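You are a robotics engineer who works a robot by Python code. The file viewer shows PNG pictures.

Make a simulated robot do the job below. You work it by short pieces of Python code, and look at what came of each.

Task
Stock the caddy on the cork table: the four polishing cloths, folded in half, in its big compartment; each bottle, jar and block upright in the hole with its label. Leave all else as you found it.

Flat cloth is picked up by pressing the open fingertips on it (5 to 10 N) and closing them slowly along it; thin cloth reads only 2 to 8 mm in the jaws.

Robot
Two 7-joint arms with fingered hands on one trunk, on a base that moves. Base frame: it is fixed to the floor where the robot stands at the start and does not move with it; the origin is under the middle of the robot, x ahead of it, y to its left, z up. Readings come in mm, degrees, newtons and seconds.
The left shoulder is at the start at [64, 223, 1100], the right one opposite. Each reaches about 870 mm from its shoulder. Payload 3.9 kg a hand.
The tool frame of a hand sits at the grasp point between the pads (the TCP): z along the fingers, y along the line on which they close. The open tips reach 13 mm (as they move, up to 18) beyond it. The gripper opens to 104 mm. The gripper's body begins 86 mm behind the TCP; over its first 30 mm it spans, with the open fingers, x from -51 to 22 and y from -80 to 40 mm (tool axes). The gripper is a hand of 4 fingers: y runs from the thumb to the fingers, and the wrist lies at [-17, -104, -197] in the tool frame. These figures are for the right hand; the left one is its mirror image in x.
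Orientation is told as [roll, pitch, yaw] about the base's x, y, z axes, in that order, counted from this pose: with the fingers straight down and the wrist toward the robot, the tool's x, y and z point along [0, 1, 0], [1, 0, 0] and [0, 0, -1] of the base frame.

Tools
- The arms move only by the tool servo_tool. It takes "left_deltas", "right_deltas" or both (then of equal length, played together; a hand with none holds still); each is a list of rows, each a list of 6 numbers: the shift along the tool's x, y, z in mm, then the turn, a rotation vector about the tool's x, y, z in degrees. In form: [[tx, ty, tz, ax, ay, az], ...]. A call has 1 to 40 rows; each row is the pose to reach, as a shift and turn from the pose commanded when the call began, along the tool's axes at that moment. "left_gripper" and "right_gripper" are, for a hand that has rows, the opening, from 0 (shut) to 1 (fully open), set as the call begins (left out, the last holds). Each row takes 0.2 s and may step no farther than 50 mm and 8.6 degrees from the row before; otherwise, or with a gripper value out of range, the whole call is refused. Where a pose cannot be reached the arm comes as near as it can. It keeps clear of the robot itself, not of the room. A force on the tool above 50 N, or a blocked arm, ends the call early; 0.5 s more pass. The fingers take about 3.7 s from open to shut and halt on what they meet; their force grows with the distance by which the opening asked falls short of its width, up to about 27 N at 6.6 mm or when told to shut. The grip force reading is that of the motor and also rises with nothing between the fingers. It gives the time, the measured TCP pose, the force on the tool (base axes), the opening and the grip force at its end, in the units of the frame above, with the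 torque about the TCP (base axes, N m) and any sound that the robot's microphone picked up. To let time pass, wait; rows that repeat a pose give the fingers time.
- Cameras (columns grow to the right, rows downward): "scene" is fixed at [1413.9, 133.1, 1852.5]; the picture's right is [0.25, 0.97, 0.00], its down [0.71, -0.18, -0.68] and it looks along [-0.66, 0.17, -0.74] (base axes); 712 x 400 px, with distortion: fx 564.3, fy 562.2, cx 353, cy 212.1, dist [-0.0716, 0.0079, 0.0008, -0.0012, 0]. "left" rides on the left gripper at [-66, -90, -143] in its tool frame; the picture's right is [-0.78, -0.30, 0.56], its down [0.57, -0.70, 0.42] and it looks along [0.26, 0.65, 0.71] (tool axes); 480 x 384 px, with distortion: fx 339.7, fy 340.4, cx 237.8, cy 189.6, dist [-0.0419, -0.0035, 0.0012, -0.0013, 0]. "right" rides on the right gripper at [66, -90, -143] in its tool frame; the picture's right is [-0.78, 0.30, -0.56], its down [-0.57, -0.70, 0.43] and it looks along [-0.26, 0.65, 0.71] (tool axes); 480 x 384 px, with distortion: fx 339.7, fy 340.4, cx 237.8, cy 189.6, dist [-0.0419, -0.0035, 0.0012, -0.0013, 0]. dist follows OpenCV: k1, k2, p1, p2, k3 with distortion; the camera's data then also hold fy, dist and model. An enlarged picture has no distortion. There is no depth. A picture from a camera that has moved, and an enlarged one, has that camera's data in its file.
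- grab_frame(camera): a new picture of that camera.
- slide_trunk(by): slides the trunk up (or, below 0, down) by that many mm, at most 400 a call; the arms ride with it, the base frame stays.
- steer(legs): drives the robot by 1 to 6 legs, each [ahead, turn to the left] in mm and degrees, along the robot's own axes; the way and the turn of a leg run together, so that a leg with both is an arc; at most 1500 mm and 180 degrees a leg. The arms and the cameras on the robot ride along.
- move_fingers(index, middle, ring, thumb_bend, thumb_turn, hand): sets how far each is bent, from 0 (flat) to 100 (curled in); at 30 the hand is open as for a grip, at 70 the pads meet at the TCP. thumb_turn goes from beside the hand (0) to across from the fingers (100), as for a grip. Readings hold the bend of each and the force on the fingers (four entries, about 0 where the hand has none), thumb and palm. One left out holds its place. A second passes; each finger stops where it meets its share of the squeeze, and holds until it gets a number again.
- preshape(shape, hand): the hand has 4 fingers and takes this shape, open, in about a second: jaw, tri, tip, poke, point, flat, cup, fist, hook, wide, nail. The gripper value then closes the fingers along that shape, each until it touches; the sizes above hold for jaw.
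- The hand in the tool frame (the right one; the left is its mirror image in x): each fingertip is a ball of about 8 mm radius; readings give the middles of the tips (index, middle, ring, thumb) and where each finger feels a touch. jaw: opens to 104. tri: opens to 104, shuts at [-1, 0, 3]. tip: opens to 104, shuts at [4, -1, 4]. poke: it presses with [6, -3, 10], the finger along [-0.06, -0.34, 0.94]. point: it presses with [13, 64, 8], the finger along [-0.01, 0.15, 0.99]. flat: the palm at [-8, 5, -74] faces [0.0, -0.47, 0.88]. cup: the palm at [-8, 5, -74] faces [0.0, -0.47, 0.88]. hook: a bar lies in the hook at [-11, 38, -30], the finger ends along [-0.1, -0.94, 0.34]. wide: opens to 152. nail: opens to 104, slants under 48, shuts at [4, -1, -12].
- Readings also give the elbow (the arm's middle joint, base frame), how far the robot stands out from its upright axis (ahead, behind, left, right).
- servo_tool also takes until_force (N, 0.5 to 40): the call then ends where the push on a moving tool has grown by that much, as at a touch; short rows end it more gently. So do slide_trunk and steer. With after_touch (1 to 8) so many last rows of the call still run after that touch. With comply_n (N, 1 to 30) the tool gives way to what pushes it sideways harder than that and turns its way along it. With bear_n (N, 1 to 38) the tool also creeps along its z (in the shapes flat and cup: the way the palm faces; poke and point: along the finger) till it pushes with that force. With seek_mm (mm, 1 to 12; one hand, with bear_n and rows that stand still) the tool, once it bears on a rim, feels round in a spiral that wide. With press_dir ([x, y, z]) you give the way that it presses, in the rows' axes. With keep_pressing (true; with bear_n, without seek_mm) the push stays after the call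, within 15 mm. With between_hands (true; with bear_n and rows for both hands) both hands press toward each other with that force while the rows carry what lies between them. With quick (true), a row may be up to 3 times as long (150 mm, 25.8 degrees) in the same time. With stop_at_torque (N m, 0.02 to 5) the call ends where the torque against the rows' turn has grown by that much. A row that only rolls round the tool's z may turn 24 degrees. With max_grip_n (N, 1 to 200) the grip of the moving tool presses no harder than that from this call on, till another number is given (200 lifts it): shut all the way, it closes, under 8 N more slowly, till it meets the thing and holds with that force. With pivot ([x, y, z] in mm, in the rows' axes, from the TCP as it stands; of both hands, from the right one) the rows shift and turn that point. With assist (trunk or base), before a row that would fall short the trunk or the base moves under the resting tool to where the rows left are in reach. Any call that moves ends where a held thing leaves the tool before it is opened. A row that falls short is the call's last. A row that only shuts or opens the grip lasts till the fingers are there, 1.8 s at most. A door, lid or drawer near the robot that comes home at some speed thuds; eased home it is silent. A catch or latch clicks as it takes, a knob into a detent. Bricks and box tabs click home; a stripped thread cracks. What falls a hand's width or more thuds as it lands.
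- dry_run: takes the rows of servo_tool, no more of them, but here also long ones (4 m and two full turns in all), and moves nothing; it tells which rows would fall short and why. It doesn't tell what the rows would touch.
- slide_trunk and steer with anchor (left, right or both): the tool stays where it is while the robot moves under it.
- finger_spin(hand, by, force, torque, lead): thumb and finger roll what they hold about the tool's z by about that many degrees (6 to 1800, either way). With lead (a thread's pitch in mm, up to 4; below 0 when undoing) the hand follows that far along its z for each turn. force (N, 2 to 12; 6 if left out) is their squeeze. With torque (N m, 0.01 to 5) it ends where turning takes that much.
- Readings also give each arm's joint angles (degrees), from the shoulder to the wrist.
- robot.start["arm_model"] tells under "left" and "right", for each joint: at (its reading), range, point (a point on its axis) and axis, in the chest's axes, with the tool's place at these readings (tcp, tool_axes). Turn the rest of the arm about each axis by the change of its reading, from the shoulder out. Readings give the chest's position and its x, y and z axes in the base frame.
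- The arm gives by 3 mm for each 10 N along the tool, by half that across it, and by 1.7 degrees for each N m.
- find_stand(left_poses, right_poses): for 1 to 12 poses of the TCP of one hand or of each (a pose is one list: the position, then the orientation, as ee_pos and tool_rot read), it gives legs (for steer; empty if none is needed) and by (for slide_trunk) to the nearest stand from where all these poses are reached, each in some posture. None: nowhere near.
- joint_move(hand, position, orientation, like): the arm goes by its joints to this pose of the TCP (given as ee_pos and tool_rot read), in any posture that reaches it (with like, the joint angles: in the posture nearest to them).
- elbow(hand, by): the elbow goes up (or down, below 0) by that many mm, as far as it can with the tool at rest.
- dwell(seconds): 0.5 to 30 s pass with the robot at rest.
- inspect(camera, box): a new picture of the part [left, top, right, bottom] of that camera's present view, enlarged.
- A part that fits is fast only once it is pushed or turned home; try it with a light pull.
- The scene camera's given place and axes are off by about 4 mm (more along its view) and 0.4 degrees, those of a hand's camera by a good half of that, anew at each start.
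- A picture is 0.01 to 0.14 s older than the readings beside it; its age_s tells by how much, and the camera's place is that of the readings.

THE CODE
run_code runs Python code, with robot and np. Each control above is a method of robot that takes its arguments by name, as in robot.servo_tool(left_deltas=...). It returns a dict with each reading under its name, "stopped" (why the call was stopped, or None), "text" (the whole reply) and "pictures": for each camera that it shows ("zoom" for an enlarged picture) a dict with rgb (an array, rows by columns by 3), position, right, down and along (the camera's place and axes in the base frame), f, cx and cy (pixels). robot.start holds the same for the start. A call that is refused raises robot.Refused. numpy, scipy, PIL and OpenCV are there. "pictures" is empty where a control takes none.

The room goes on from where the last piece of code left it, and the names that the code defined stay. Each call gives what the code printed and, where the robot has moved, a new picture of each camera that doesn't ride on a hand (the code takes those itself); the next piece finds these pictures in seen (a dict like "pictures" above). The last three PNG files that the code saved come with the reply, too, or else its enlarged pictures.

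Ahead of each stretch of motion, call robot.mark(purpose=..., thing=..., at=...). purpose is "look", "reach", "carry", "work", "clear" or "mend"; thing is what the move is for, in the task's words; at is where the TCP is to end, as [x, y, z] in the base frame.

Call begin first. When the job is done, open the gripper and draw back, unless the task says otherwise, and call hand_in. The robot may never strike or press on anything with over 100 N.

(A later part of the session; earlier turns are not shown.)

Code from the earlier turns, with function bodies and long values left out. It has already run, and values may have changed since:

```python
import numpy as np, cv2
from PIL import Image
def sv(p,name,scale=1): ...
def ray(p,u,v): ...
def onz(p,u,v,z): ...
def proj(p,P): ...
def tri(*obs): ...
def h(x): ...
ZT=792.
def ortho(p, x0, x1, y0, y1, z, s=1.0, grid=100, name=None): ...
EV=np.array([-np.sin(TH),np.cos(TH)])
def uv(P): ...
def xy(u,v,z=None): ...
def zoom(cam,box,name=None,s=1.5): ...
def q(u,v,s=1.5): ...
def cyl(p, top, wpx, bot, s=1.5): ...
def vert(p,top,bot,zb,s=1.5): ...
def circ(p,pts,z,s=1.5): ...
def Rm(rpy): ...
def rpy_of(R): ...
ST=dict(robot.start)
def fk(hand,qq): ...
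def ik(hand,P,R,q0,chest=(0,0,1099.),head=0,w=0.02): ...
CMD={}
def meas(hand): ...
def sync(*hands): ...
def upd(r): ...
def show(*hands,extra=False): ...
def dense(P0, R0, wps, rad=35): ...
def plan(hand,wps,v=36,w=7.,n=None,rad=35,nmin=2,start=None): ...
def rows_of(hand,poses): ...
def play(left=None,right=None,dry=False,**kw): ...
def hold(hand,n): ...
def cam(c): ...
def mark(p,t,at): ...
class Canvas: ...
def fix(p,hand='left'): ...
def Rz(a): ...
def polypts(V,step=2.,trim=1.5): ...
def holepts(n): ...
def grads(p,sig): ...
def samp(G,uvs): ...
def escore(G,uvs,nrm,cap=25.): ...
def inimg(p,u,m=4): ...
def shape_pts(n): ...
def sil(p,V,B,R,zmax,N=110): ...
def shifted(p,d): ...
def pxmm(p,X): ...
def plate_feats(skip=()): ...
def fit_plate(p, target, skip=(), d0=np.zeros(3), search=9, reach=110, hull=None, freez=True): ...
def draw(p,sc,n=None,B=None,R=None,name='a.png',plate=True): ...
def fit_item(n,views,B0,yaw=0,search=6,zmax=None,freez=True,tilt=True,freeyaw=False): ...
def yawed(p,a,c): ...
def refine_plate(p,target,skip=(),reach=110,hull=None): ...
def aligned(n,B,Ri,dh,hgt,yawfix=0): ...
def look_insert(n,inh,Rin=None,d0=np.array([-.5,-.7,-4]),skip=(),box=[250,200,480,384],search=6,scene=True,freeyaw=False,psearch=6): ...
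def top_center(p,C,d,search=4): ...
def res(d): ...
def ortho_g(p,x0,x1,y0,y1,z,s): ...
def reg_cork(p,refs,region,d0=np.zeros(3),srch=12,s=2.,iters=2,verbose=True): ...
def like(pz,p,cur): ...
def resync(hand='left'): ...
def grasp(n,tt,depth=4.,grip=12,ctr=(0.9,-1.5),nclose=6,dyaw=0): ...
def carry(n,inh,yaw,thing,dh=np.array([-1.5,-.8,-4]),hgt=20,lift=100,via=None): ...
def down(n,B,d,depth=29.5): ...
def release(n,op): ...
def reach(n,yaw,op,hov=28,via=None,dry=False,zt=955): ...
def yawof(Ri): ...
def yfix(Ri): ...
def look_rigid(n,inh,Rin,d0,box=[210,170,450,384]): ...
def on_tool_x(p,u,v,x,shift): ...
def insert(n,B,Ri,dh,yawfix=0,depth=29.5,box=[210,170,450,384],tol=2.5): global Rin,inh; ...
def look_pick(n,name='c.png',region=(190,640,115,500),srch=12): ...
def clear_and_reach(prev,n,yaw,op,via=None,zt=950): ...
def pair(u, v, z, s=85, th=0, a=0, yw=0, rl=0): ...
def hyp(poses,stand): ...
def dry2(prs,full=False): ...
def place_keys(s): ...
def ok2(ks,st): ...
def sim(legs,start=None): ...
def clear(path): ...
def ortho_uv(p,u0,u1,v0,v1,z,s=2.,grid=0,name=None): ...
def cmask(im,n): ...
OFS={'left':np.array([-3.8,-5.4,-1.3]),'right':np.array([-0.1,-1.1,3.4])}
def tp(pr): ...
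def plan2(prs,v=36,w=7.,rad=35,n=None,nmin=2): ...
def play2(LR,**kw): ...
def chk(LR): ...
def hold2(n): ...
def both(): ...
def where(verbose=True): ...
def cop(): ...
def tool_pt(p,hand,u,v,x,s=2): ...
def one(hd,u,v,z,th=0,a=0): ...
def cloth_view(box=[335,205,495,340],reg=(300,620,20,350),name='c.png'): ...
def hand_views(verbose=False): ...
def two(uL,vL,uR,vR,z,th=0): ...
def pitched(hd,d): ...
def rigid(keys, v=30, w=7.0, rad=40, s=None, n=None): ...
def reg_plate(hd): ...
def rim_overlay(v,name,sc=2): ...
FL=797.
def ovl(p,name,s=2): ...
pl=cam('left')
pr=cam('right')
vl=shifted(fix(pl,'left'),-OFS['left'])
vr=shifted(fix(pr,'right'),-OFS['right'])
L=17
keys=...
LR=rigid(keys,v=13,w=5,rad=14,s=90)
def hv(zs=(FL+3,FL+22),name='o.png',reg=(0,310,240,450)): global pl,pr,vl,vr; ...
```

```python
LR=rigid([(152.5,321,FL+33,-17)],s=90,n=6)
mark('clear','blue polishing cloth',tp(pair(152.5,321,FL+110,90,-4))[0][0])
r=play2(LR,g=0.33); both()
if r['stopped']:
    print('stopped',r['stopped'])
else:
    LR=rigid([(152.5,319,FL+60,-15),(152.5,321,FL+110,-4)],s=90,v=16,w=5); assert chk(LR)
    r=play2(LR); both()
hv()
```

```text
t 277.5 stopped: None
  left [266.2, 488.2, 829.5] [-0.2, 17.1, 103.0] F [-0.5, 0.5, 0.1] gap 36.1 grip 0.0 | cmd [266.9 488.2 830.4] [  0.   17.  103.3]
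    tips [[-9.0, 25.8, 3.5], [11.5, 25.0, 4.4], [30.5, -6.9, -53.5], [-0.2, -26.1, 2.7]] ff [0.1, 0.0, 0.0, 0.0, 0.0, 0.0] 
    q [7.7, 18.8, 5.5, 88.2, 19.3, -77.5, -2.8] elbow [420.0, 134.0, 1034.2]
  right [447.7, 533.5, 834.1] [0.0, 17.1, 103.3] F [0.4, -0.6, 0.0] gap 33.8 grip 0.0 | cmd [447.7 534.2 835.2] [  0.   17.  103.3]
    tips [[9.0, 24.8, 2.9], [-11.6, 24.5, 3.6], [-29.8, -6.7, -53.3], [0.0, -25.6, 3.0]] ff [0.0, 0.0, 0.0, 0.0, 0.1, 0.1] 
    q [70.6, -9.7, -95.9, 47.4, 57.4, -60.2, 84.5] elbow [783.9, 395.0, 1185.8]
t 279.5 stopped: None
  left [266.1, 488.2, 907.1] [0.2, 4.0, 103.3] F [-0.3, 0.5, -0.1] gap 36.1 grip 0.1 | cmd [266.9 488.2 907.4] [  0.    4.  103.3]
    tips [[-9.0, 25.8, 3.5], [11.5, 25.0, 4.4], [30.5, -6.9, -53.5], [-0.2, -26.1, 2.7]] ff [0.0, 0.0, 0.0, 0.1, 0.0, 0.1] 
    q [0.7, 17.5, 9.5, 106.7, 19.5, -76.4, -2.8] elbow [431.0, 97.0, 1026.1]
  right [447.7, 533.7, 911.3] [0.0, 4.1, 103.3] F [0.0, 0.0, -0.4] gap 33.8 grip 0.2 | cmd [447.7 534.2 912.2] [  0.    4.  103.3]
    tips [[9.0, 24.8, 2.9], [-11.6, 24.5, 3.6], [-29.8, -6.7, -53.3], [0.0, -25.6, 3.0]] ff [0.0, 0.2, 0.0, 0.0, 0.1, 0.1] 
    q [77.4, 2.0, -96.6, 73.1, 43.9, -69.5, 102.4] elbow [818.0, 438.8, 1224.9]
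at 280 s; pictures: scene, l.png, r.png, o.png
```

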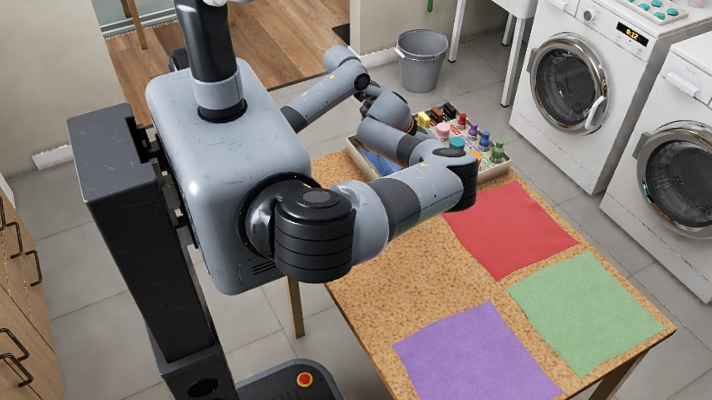

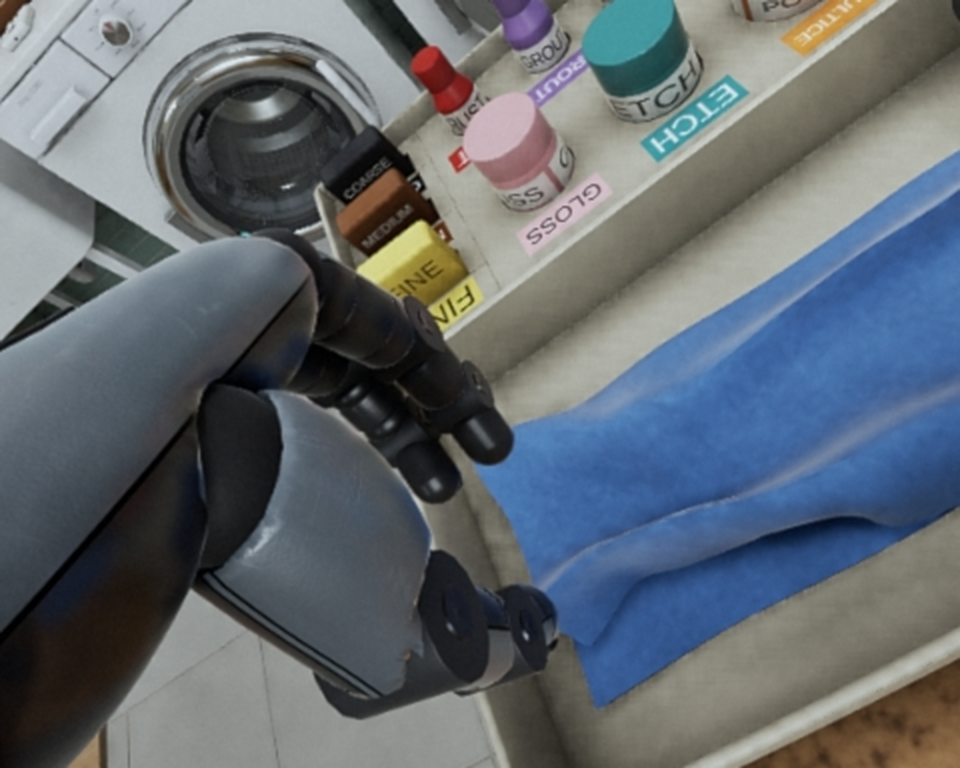

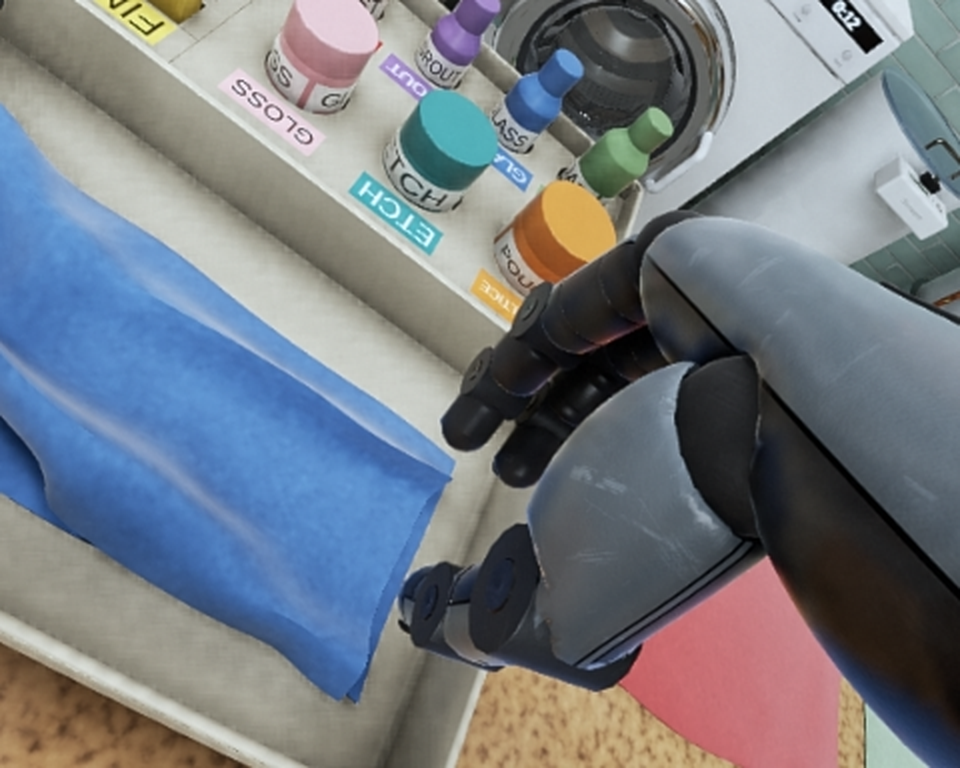

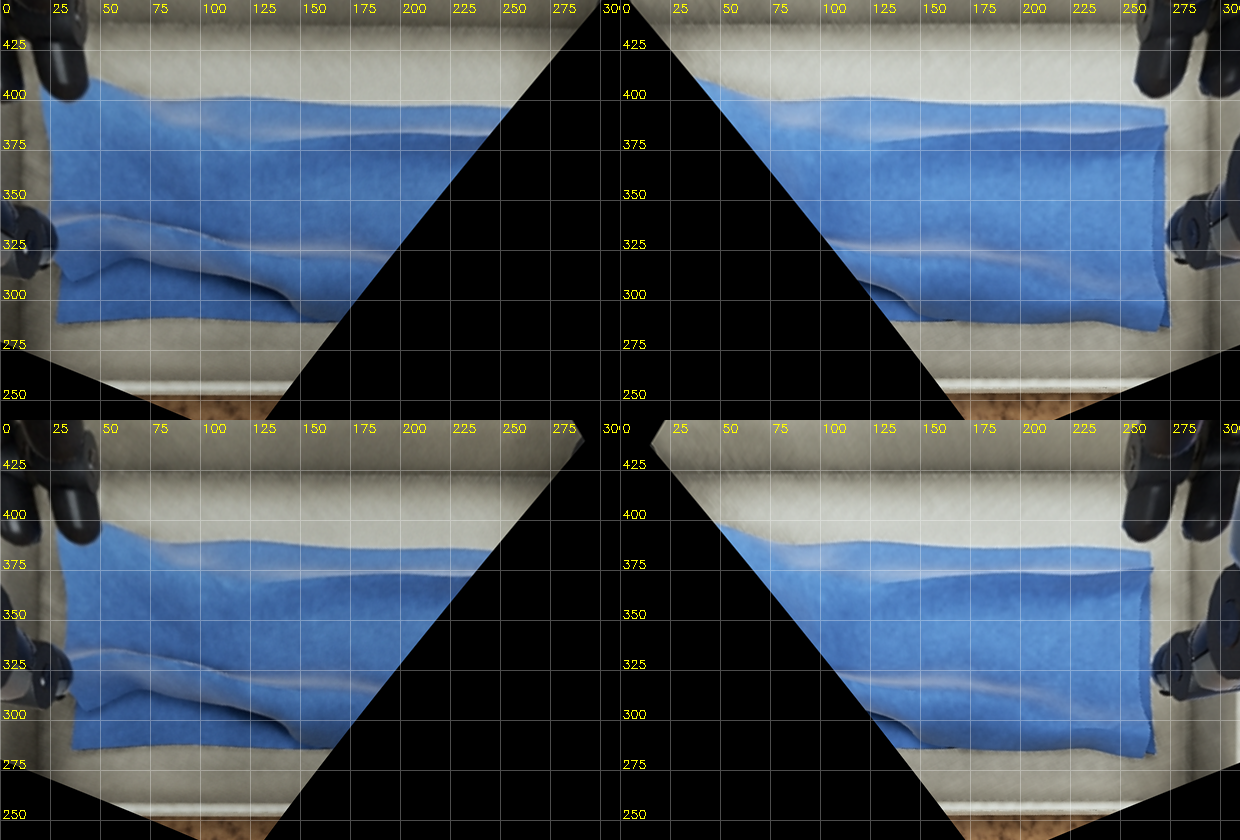

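```python
z1=zoom('left',[250,215,480,384],'z1.png',1)
z2=zoom('scene',[335,130,425,200],'z2.png',1)
```

```text
at 280 s; pictures: z1.png, z2.png
```

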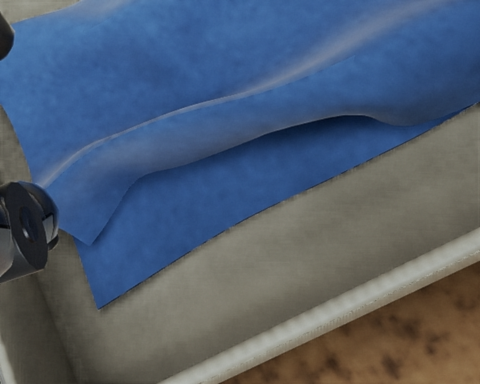

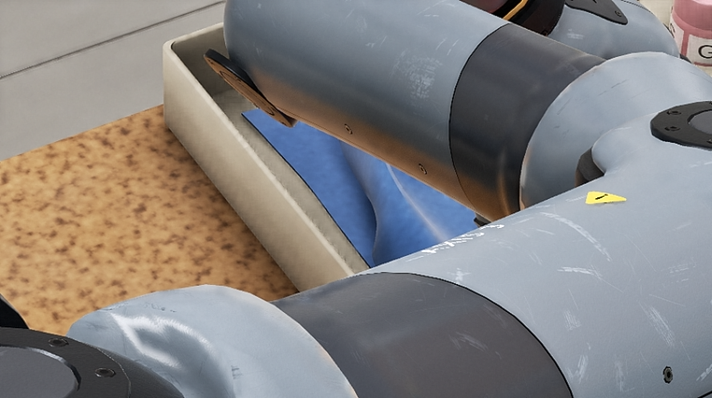

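```python
def P_(u,v,z,s=92,th=0,a=0): return pair(u,v,z,s,th,a)
sets={
 'red':[P_(450,378,ZT+120),P_(450,378,ZT+12),P_(450,404,ZT+12),P_(450,404,ZT+150),P_(440,380,ZT+305)],
 'lay':[P_(300,330,ZT+305,90),P_(160,305,ZT+305,90),P_(163,305,FL+235,90),P_(160,440,FL+100,90),P_(153,380,FL+80,90,-10),P_(153,344,FL+44,90,-22)],
 'green':[P_(600,382,ZT+150),P_(726,382,ZT+100),P_(726,382,ZT+12),P_(726,408,ZT+12),P_(726,408,ZT+150),P_(700,400,ZT+305)],
 'pnear':[P_(600,250,ZT+150),P_(730,80,ZT+100),P_(730,80,ZT+12),P_(730,106,ZT+12),P_(730,120,ZT+150),P_(700,200,ZT+305)],
 'pfar':[P_(600,300,ZT+150),P_(730,279,ZT+100),P_(730,279,ZT+12),P_(730,253,ZT+12),P_(730,240,ZT+150),P_(700,240,ZT+305)]}
for cz in (1300,1230,1160):
    for k in sets:
        print(cz,k,ok2(sets[k],(442,-208,-1.1,cz)))
```

```text
1300 red ok
1300 lay right 4: the arm would meet the robot's body; short by 9.0 mm and 0.0 degre
1300 green left 3: the arm would meet the robot's body; short by 14.0 mm and 0.0 degr
1300 pnear ok
1300 pfar ok
1230 red ok
1230 lay ok
1230 green ok
1230 pnear left 2: the arm would meet the robot's body; short by 40.0 mm and 0.0 degr/right 6: joint 2, 7 at its end (1 is at the shoulder); short by 45.0 mm and
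1230 pfar ok
1160 red ok
1160 lay ok
1160 green ok
1160 pnear left 2: the arm would meet the other arm; short by 150.0 mm and 0.0 degree/right 2: the arm would meet the robot's body; short by 166.0 mm and 0.0 deg
1160 pfar ok
at 280 s; pictures: scene
```

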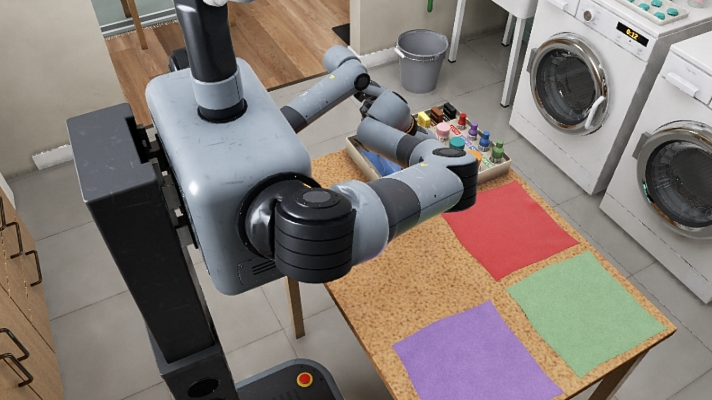

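```python
LR=plan2([tp(pair(300,350,FL+128,91,-1)),tp(pair(450,378,ZT+135,92,0.4))],v=36,rad=60); assert chk(LR)
mark('reach','red polishing cloth',tp(pair(450,378,ZT+14,92))[0][0])
r=play2(LR,g=0.52); print(r['stopped'])
r=upd(robot.slide_trunk(by=-70)); sync(); both(); print(ST['chest position'])
V=hand_views()
ims=[ortho_uv(V[hd],300,600,320,520,ZT+1,2,25) for hd in ('left','right')]
Image.fromarray(np.concatenate(ims,1)).save('o.png')
```

```text
None
t 283.8 stopped: None
  left [540.7, 611.4, 857.4] [-0.1, -0.1, 103.1] F [0.0, 0.2, 0.1] gap 51.9 grip 0.0 | cmd [540.7 611.4 857.4] [ -0.1  -0.1 103.1]
    tips [[-10.4, 33.7, 4.2], [11.4, 35.4, 3.6], [30.5, -6.9, -53.5], [-0.2, -35.5, 2.8]] ff [0.0, 0.0, 0.0, 0.1, 0.0, 0.0] 
    q [16.0, 12.9, -31.1, 100.5, -3.1, -77.0, 39.0] elbow [460.8, 181.9, 963.0]
  right [726.3, 658.5, 862.3] [-0.1, -0.1, 103.3] F [-0.1, -0.4, -0.3] gap 53.5 grip 0.1 | cmd [726.3 658.5 862.3] [ -0.1  -0.1 103.3]
    tips [[10.5, 35.3, 3.7], [-11.2, 34.9, 4.2], [-29.8, -6.7, -53.3], [0.8, -36.3, 2.7]] ff [0.0, 0.0, 0.0, 0.0, 0.1, 0.0] 
    q [73.7, 53.8, -102.6, 107.7, 29.6, -53.9, 99.1] elbow [1064.9, 465.2, 1215.1]
[760.1, 63.6, 1229.6]
left told-scene [-4.4 -3.9  0.9] TCP uv [360.2 378.4] height 64.5
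right told-scene [ 2.8 -2.2  3.5] TCP uv [544.3 381.5] height 66.8
at 284 s; pictures: scene, o.png
```

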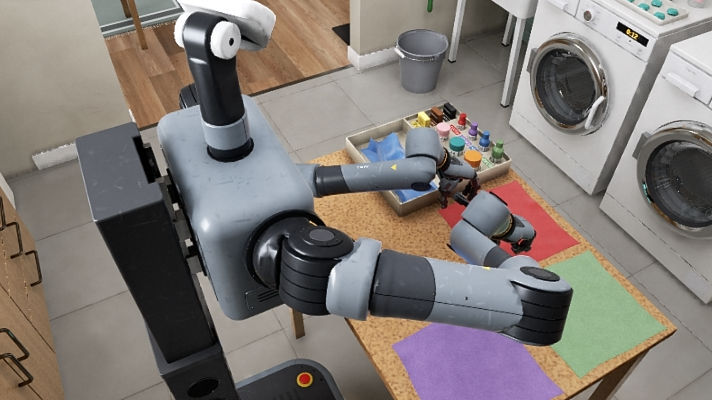

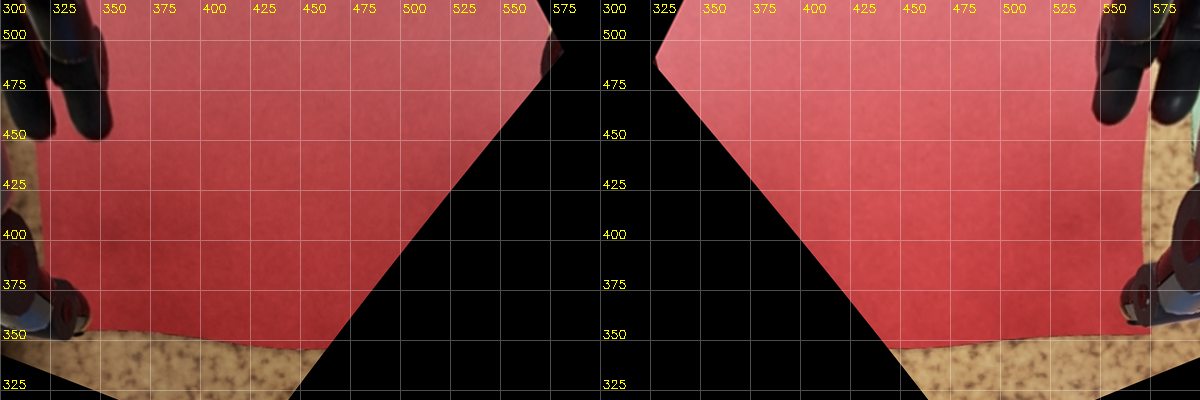

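```python
import linecache
LR=plan2([two(355.5,379,539.5,376,ZT+19,0.4)],v=14); assert chk(LR)
play2(LR); play2(hold2(4),bear_n=7); both(); cop()
zoom('left',[190,180,330,384],'a.png',2); zoom('right',[150,180,290,384],'b.png',2)
```

```text
t 286.8 stopped: None
  left [535.8, 611.5, 809.3] [0.0, -0.7, 103.4] F [-1.0, 0.6, 6.5] gap 52.6 grip 0.0 | cmd [535.8 611.5 809.3] [  0.   -0.7 103.4]
    tips [[-10.4, 33.7, 4.2], [11.4, 35.4, 3.6], [30.5, -6.9, -53.5], [-0.2, -35.5, 2.8]] ff [0.1, 0.0, 0.0, 0.0, 1.7, 0.0] 
    q [13.8, 12.9, -32.3, 94.4, -5.5, -68.9, 40.9] elbow [463.0, 170.9, 957.9]
  right [722.4, 652.3, 812.5] [0.1, -0.7, 103.4] F [1.1, -0.5, 6.6] gap 54.3 grip 0.1 | cmd [722.4 652.3 812.5] [  0.1  -0.7 103.4]
    tips [[10.5, 35.3, 3.7], [-11.2, 34.9, 4.2], [-29.8, -6.7, -53.3], [0.8, -36.3, 2.7]] ff [0.0, 0.1, 0.1, 0.1, 5.4, 0.1] 
    q [68.8, 49.0, -104.3, 101.5, 22.9, -51.7, 103.3] elbow [1052.2, 464.9, 1182.8]
  ! left_touch: [-, -, -, [-3.5, -39.5, 12.2]]
  ! right_touch: [-, -, -, [4.1, -41.3, 12.6]]
left F tool [ 0.8  0.9 -6.5] T [-21.3  46.7 -29.4] centre of pressure x,y 5.3 1.2
right F tool [-0.9 -0.7 -6.6] T [150.1 -25.9  -0.1] centre of pressure x,y -1.8 -21.2
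at 287 s; pictures: scene, a.png, b.png
```

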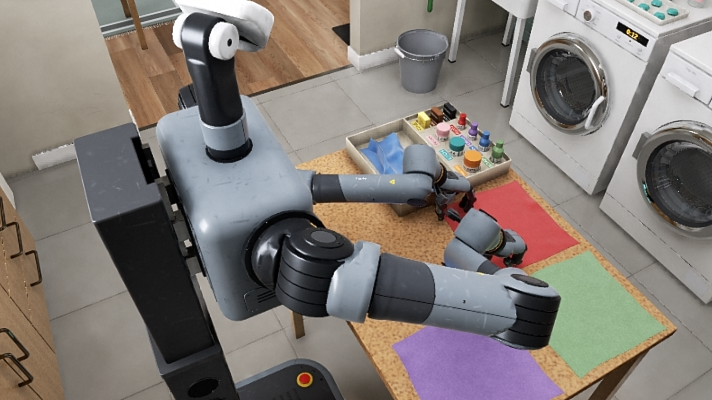

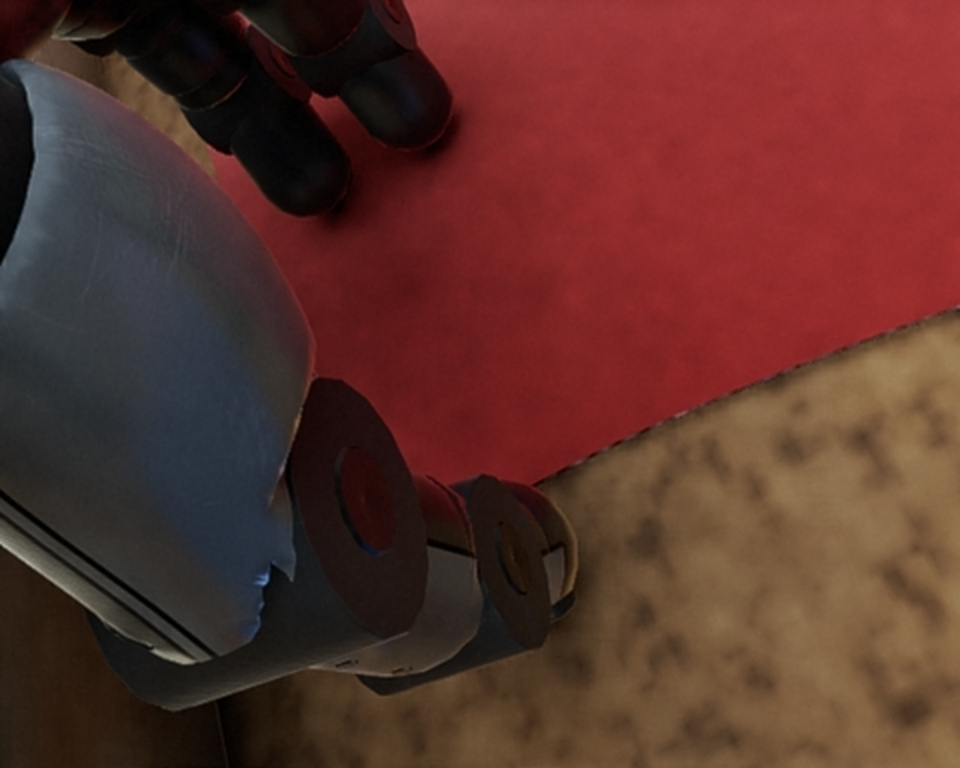

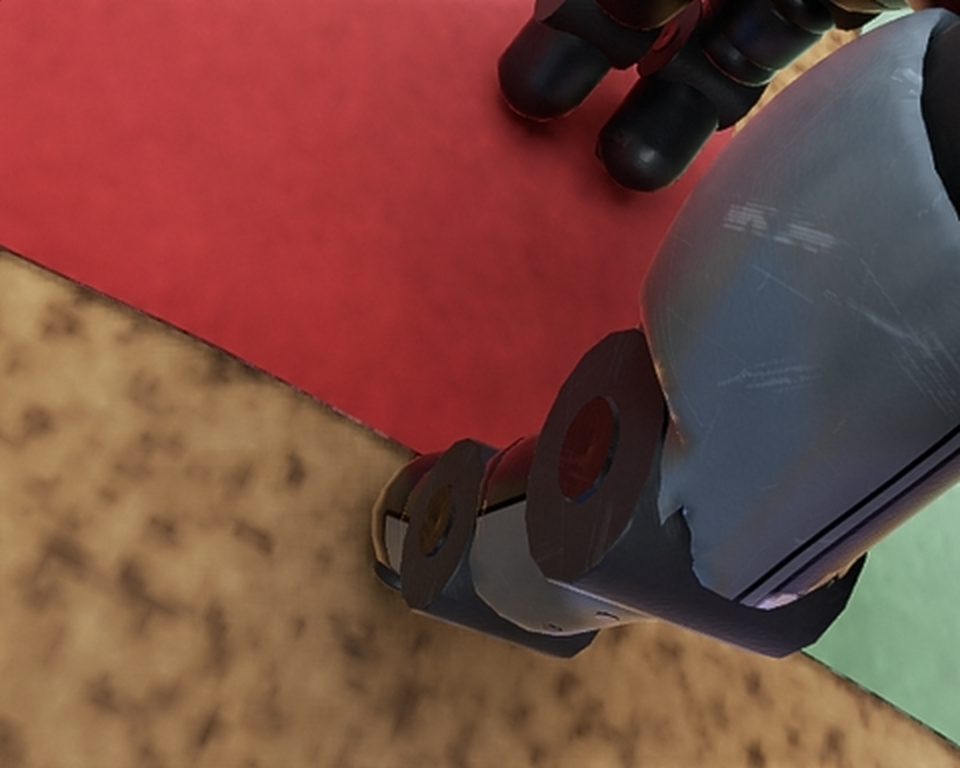

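```python
def close_edge(name,dp=(0,0)):
    mark('work',name,CMD['left'][0]+np.r_[EV,0]*26)
    fw=np.r_[EV,0]
    LR=[[(CMD[hd][0]+fw*min(26,2.7*(i+1)),pitched(hd,d)[1]) for i in range(12)] for hd,d in zip(('left','right'),dp)]
    r=play2(LR,g=0.0,bear_n=7); both()
    sync()
    LR=[[(CMD[hd][0]+[0,0,k],CMD[hd][1]) for k in (1.5,3,3.5,3.5)] for hd in ('left','right')]
    play2(LR,g=0.0); both()
close_edge('red polishing cloth',(0,0.5))
sv(cam('left'),'a.png',2); sv(cam('right'),'b.png',2)
```

```text
t 289.7 stopped: None
  left [530.7, 634.6, 808.1] [0.0, -0.6, 103.5] F [0.5, -1.1, 2.7] gap 12.6 grip 26.9 | cmd [530.7 634.6 808.1] [  0.   -0.6 103.5]
    tips [[-6.1, -4.0, 0.9], [11.5, 3.1, 1.6], [30.4, -6.5, -54.8], [0.7, -20.9, 1.2]] ff [0.0, 0.0, 0.1, 0.0, 2.2, 0.0] 
    q [17.9, 12.0, -31.3, 88.9, -3.7, -67.4, 40.4] elbow [464.1, 192.1, 963.9]
  right [715.4, 674.5, 813.9] [0.2, -0.1, 103.5] F [0.0, -5.6, 7.9] gap 0.0 grip 23.7 | cmd [715.4 674.5 813.9] [  0.2  -0.1 103.5]
    tips [[6.8, 0.8, 3.4], [-11.0, 1.1, 3.7], [-29.8, -6.7, -53.3], [-0.8, -16.7, 4.8]] ff [0.0, 0.0, 0.1, 0.1, 4.5, 0.0] 
    q [69.7, 46.6, -103.4, 96.3, 27.2, -49.1, 99.6] elbow [1040.2, 468.9, 1181.9]
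  ! left_touch: [-, -, -, [-3.8, -22.5, 12.1]]
  ! right_touch: [-, -, -, [3.5, -22.0, 14.1]]
t 291.0 stopped: None
  left [530.3, 635.6, 809.0] [0.0, -0.7, 103.6] F [1.7, -0.2, 0.8] gap 0.0 grip 27.3 | cmd [530.7 634.6 811.6] [  0.   -0.6 103.5]
    tips [[-6.8, -1.2, 2.7], [10.9, -5.5, 1.4], [30.7, -5.7, -63.8], [0.2, -16.6, 1.9]] ff [0.0, 0.0, 0.0, 0.0, 0.0, 0.0] 
    q [18.3, 13.5, -32.6, 89.2, -3.0, -67.4, 41.9] elbow [457.9, 193.0, 968.1]
  right [714.6, 675.7, 814.5] [0.2, -0.2, 103.5] F [-1.4, -3.4, 3.3] gap 0.0 grip 26.7 | cmd [715.4 674.5 817.4] [  0.2  -0.1 103.5]
    tips [[6.8, -0.2, 3.0], [-11.8, -2.8, 2.2], [-29.8, -4.5, -63.6], [-1.8, -12.7, 5.0]] ff [0.1, 0.1, 0.0, 0.0, 0.0, 0.0] 
    q [69.7, 46.6, -103.3, 96.4, 26.9, -49.2, 99.7] elbow [1039.9, 468.8, 1182.9]
at 291 s; pictures: scene, a.png, b.png
```

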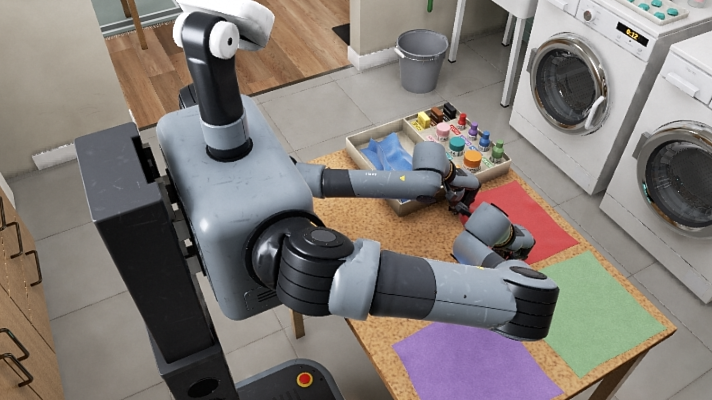

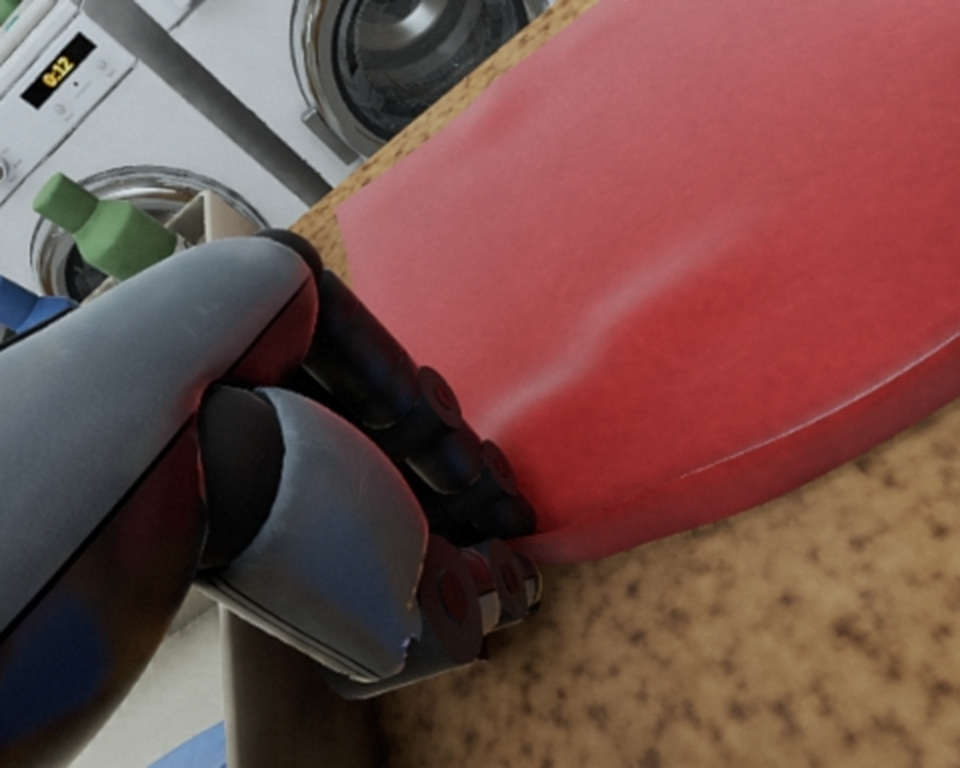

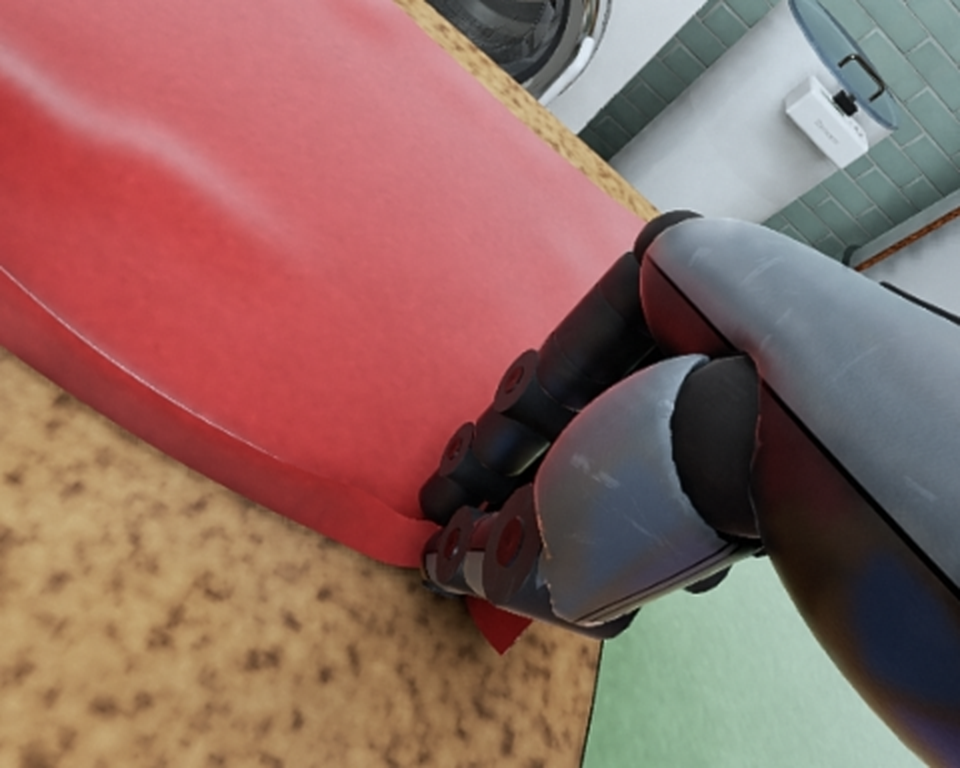

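```python
sync()
print([uv(meas(hd)[0]-OFS[hd]) for hd in ('left','right')])
mark('carry','red polishing cloth',tp(pair(153,344,FL+44,90))[0][0])
LR=plan2([two(356.5,408,538,408,ZT+72)],v=10); assert chk(LR)
play2(LR); both()
sv(cam('left'),'a.png',2); sv(cam('right'),'b.png',2); zoom('scene',[420,160,600,290],'c.png')
```

```text
[array([355.6, 404.3]), array([536.8, 401. ])]
t 293.3 stopped: None
  left [530.3, 641.0, 863.5] [0.3, -0.2, 103.2] F [2.3, 0.9, -0.2] gap 0.0 grip 27.3 | cmd [530.3 639.4 864.9] [  0.    0.  103.3]
    tips [[-6.8, -1.2, 2.7], [10.9, -5.5, 1.4], [30.7, -5.7, -63.8], [0.2, -16.6, 1.9]] ff [0.1, 0.0, 0.0, 0.1, 0.0, 0.0] 
    q [21.3, 13.5, -30.3, 95.0, -0.2, -75.8, 39.0] elbow [455.1, 208.1, 975.1]
  right [715.8, 684.0, 865.4] [0.1, -0.2, 103.4] F [-2.3, -0.7, 0.0] gap 0.0 grip 27.1 | cmd [714.1 682.8 867.5] [  0.    0.  103.3]
    tips [[6.8, -0.2, 3.0], [-11.8, -2.8, 2.2], [-29.8, -4.5, -63.6], [-2.0, -12.0, 5.0]] ff [0.0, 0.0, 0.1, 0.0, 0.0, 0.0] 
    q [74.8, 50.9, -102.0, 102.0, 33.1, -51.6, 96.3] elbow [1049.9, 471.1, 1216.0]
at 293 s; pictures: scene, a.png, b.png, c.png
```

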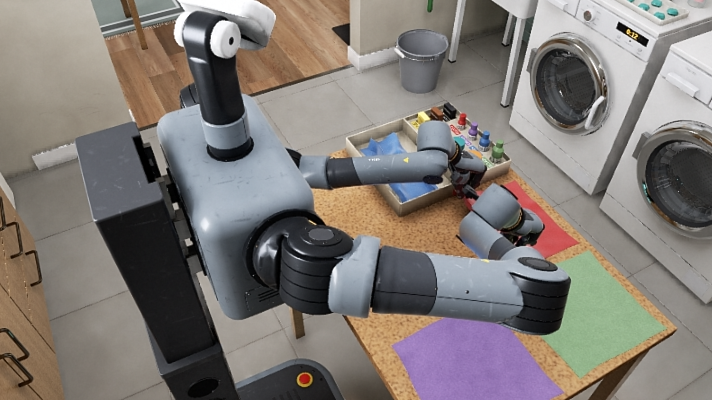

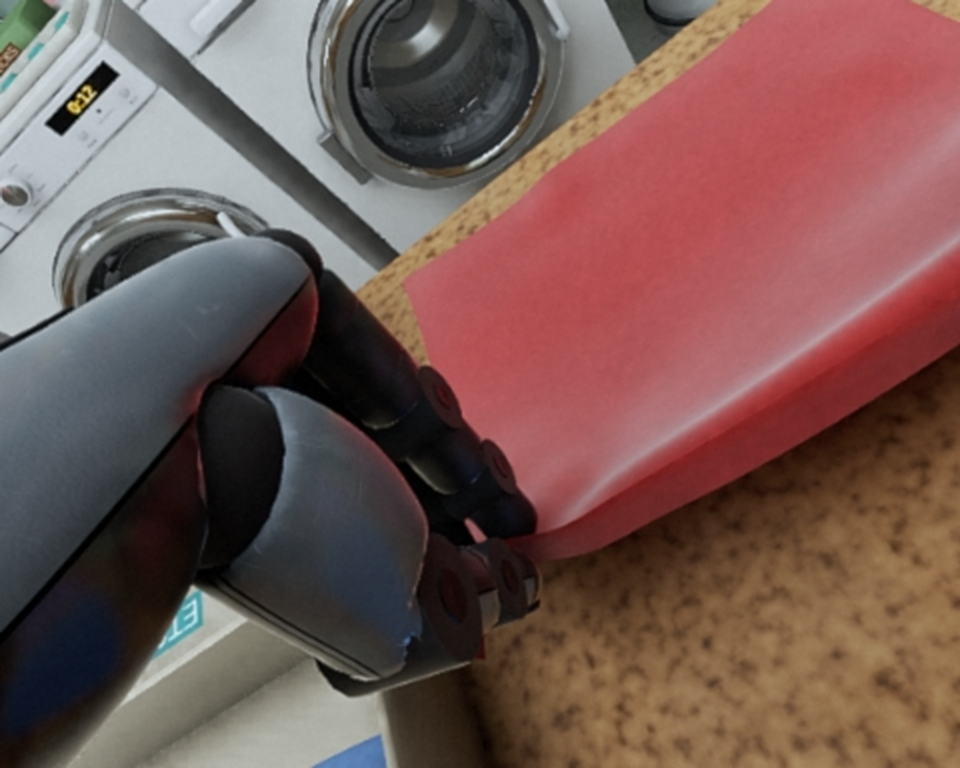

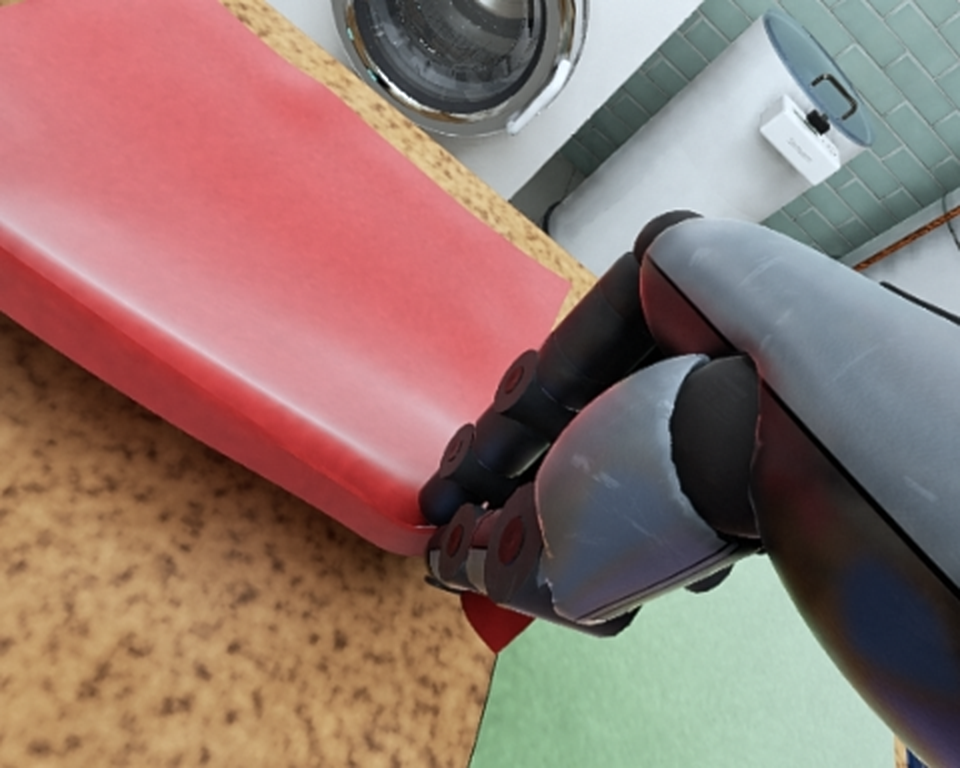

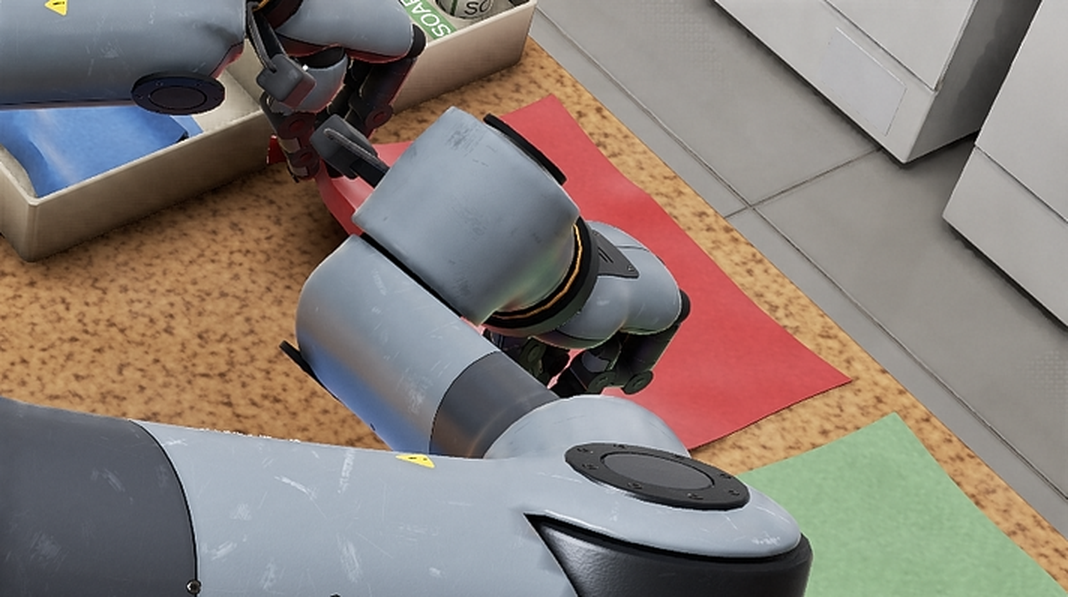

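```python
S_=89.5
LR=rigid([(447,430,ZT+180),(440,385,ZT+322),(156,312,ZT+322)],v=26,rad=70); print(len(LR[0])); assert chk(LR)
play2(LR); both()
pl=cam('left'); pr=cam('right'); sv(pl,'a.png',2); sv(pr,'b.png',2); zs=zoom('scene',[330,60,510,220],'c.png')
```

```text
24
t 298.5 stopped: None
  left [270.1, 481.5, 1114.9] [0.3, 0.2, 103.1] F [1.6, 0.7, 0.0] gap 0.0 grip 27.3 | cmd [ 270.2  479.2 1114.9] [  0.    0.  103.3]
    tips [[-6.8, -1.2, 2.7], [10.9, -5.5, 1.4], [30.7, -5.7, -63.8], [0.2, -16.6, 1.9]] ff [0.0, 0.1, 0.1, 0.0, 0.1, 0.0] 
    q [13.6, 51.5, 15.6, 125.2, 51.5, -100.6, 22.1] elbow [285.9, 122.0, 1070.0]
  right [452.1, 524.1, 1115.3] [-0.1, -0.1, 103.2] F [-1.4, -0.5, -0.1] gap 0.0 grip 26.7 | cmd [ 451.5  522.1 1117.5] [  0.    0.  103.3]
    tips [[6.8, -0.2, 3.0], [-11.8, -2.8, 2.2], [-29.8, -4.5, -63.6], [-2.0, -12.0, 5.0]] ff [0.0, 0.0, 0.1, 0.0, 0.1, 0.0] 
    q [109.9, 18.5, -85.1, 94.2, 71.4, -81.4, 101.0] elbow [841.9, 451.1, 1345.9]
at 299 s; pictures: scene, a.png, b.png, c.png
```

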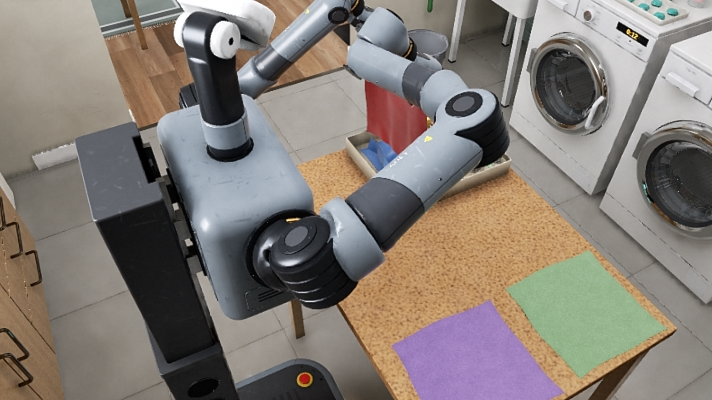

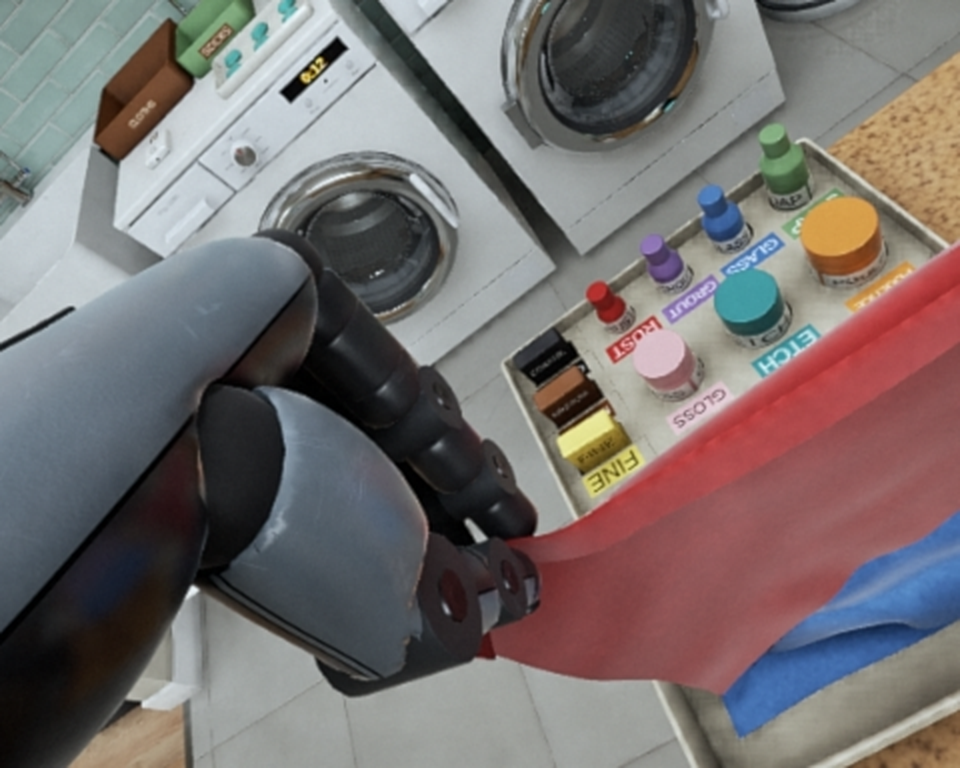

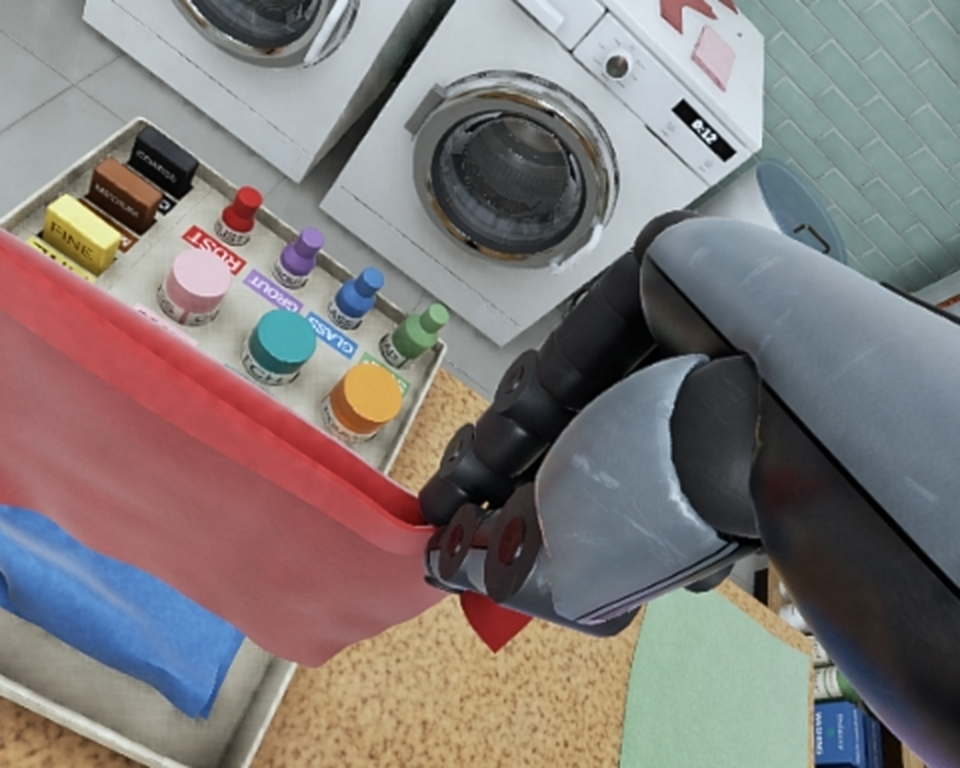

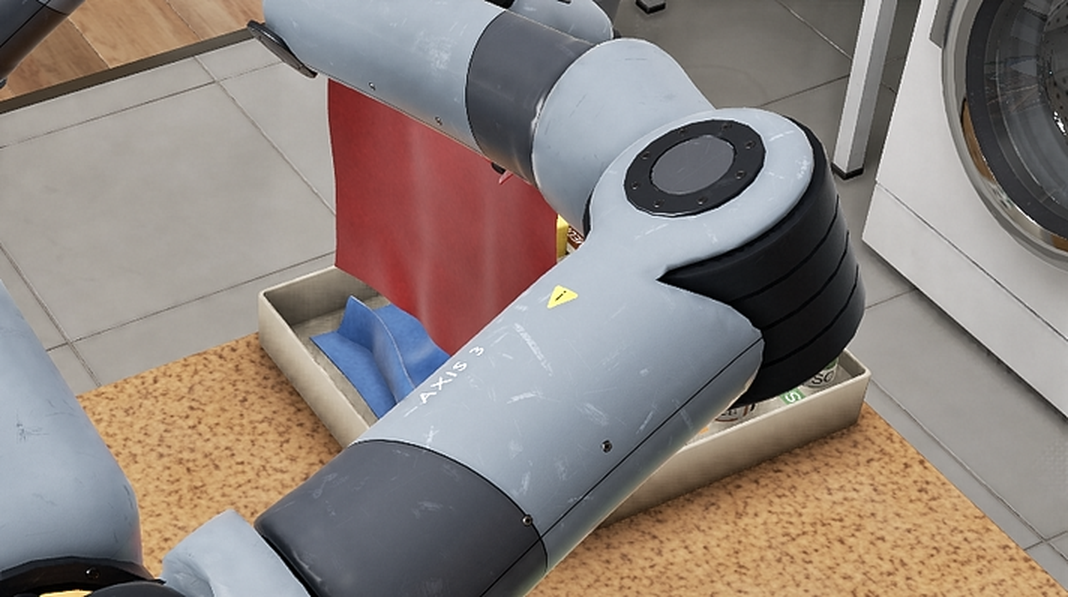

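```python
vL,dL=reg_plate('left'); vR,dR=reg_plate('right')
for hd,d in (('left',dL),('right',dR)): print(hd,'TCP true',uv(meas(hd)[0]+d),meas(hd)[0][2]+d[2])
X,e=tri((vL,h(724),h(695)),(zs,*q(336,265))); print('left lower corner',uv(X),X[2],e)
for z in (X[2]-10,X[2],X[2]+10): print('right lower corner at z',z,uv(onz(vR,h(316),h(667),z)),' left',uv(onz(vL,h(724),h(695),z)))
X,e=tri((vL,h(740),h(737)),(zs,*q(310,338))); print('blue lower left corner',uv(X),X[2],e)
for z in (805,815,825,835): print('blue ridge end z',z,uv(onz(zs,*q(351,295),z)),'top corner',uv(onz(zs,*q(338,332),z)))
```

```text
left shift [4.  3.  1.3] [ 0. -0. -0. -0.] 0.32
right shift [-0.5 -6.9 -1.2] [ 0.6  1.7 -2.5  1.7] 0.29
left TCP true [ 66.3 313.4] 1116.165233052424
right TCP true [246.6 304.4] 1114.079656047771
left lower corner [ 49.4 295.9] 881.8357543913173 [0.2, 0.2]
right lower corner at z 871.8357543913173 [307.2 325.4]  left [ 47.  297.6]
right lower corner at z 881.8357543913173 [304.2 322.5]  left [ 49.3 295.8]
right lower corner at z 891.8357543913173 [301.1 319.7]  left [ 51.5 293.9]
blue lower left corner [ 27.  287.2] 797.33769731043 [0.0, 0.0]
blue ridge end z 805 [  4.6 335.3] top corner [ 38.5 305.3]
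blue ridge end z 815 [ 15.  329.4] top corner [ 48.6 299.6]
blue ridge end z 825 [ 25.4 323.4] top corner [ 58.7 293.9]
blue ridge end z 835 [ 35.8 317.4] top corner [ 68.8 288.2]
at 299 s; pictures: none, as the robot has not moved
```

```python
pl=cam('left'); pr=cam('right'); zs=zoom('scene',[330,60,510,220])
vL=shifted(fix(pl,'left'),dL); vR=shifted(fix(pr,'right'),-OFS['right'])
rim_overlay(vL,'a.png'); rim_overlay(vR,'b.png'); sv(zs,'c.png',1.5)
```

```text
at 299 s; pictures: a.png, b.png, c.png
```

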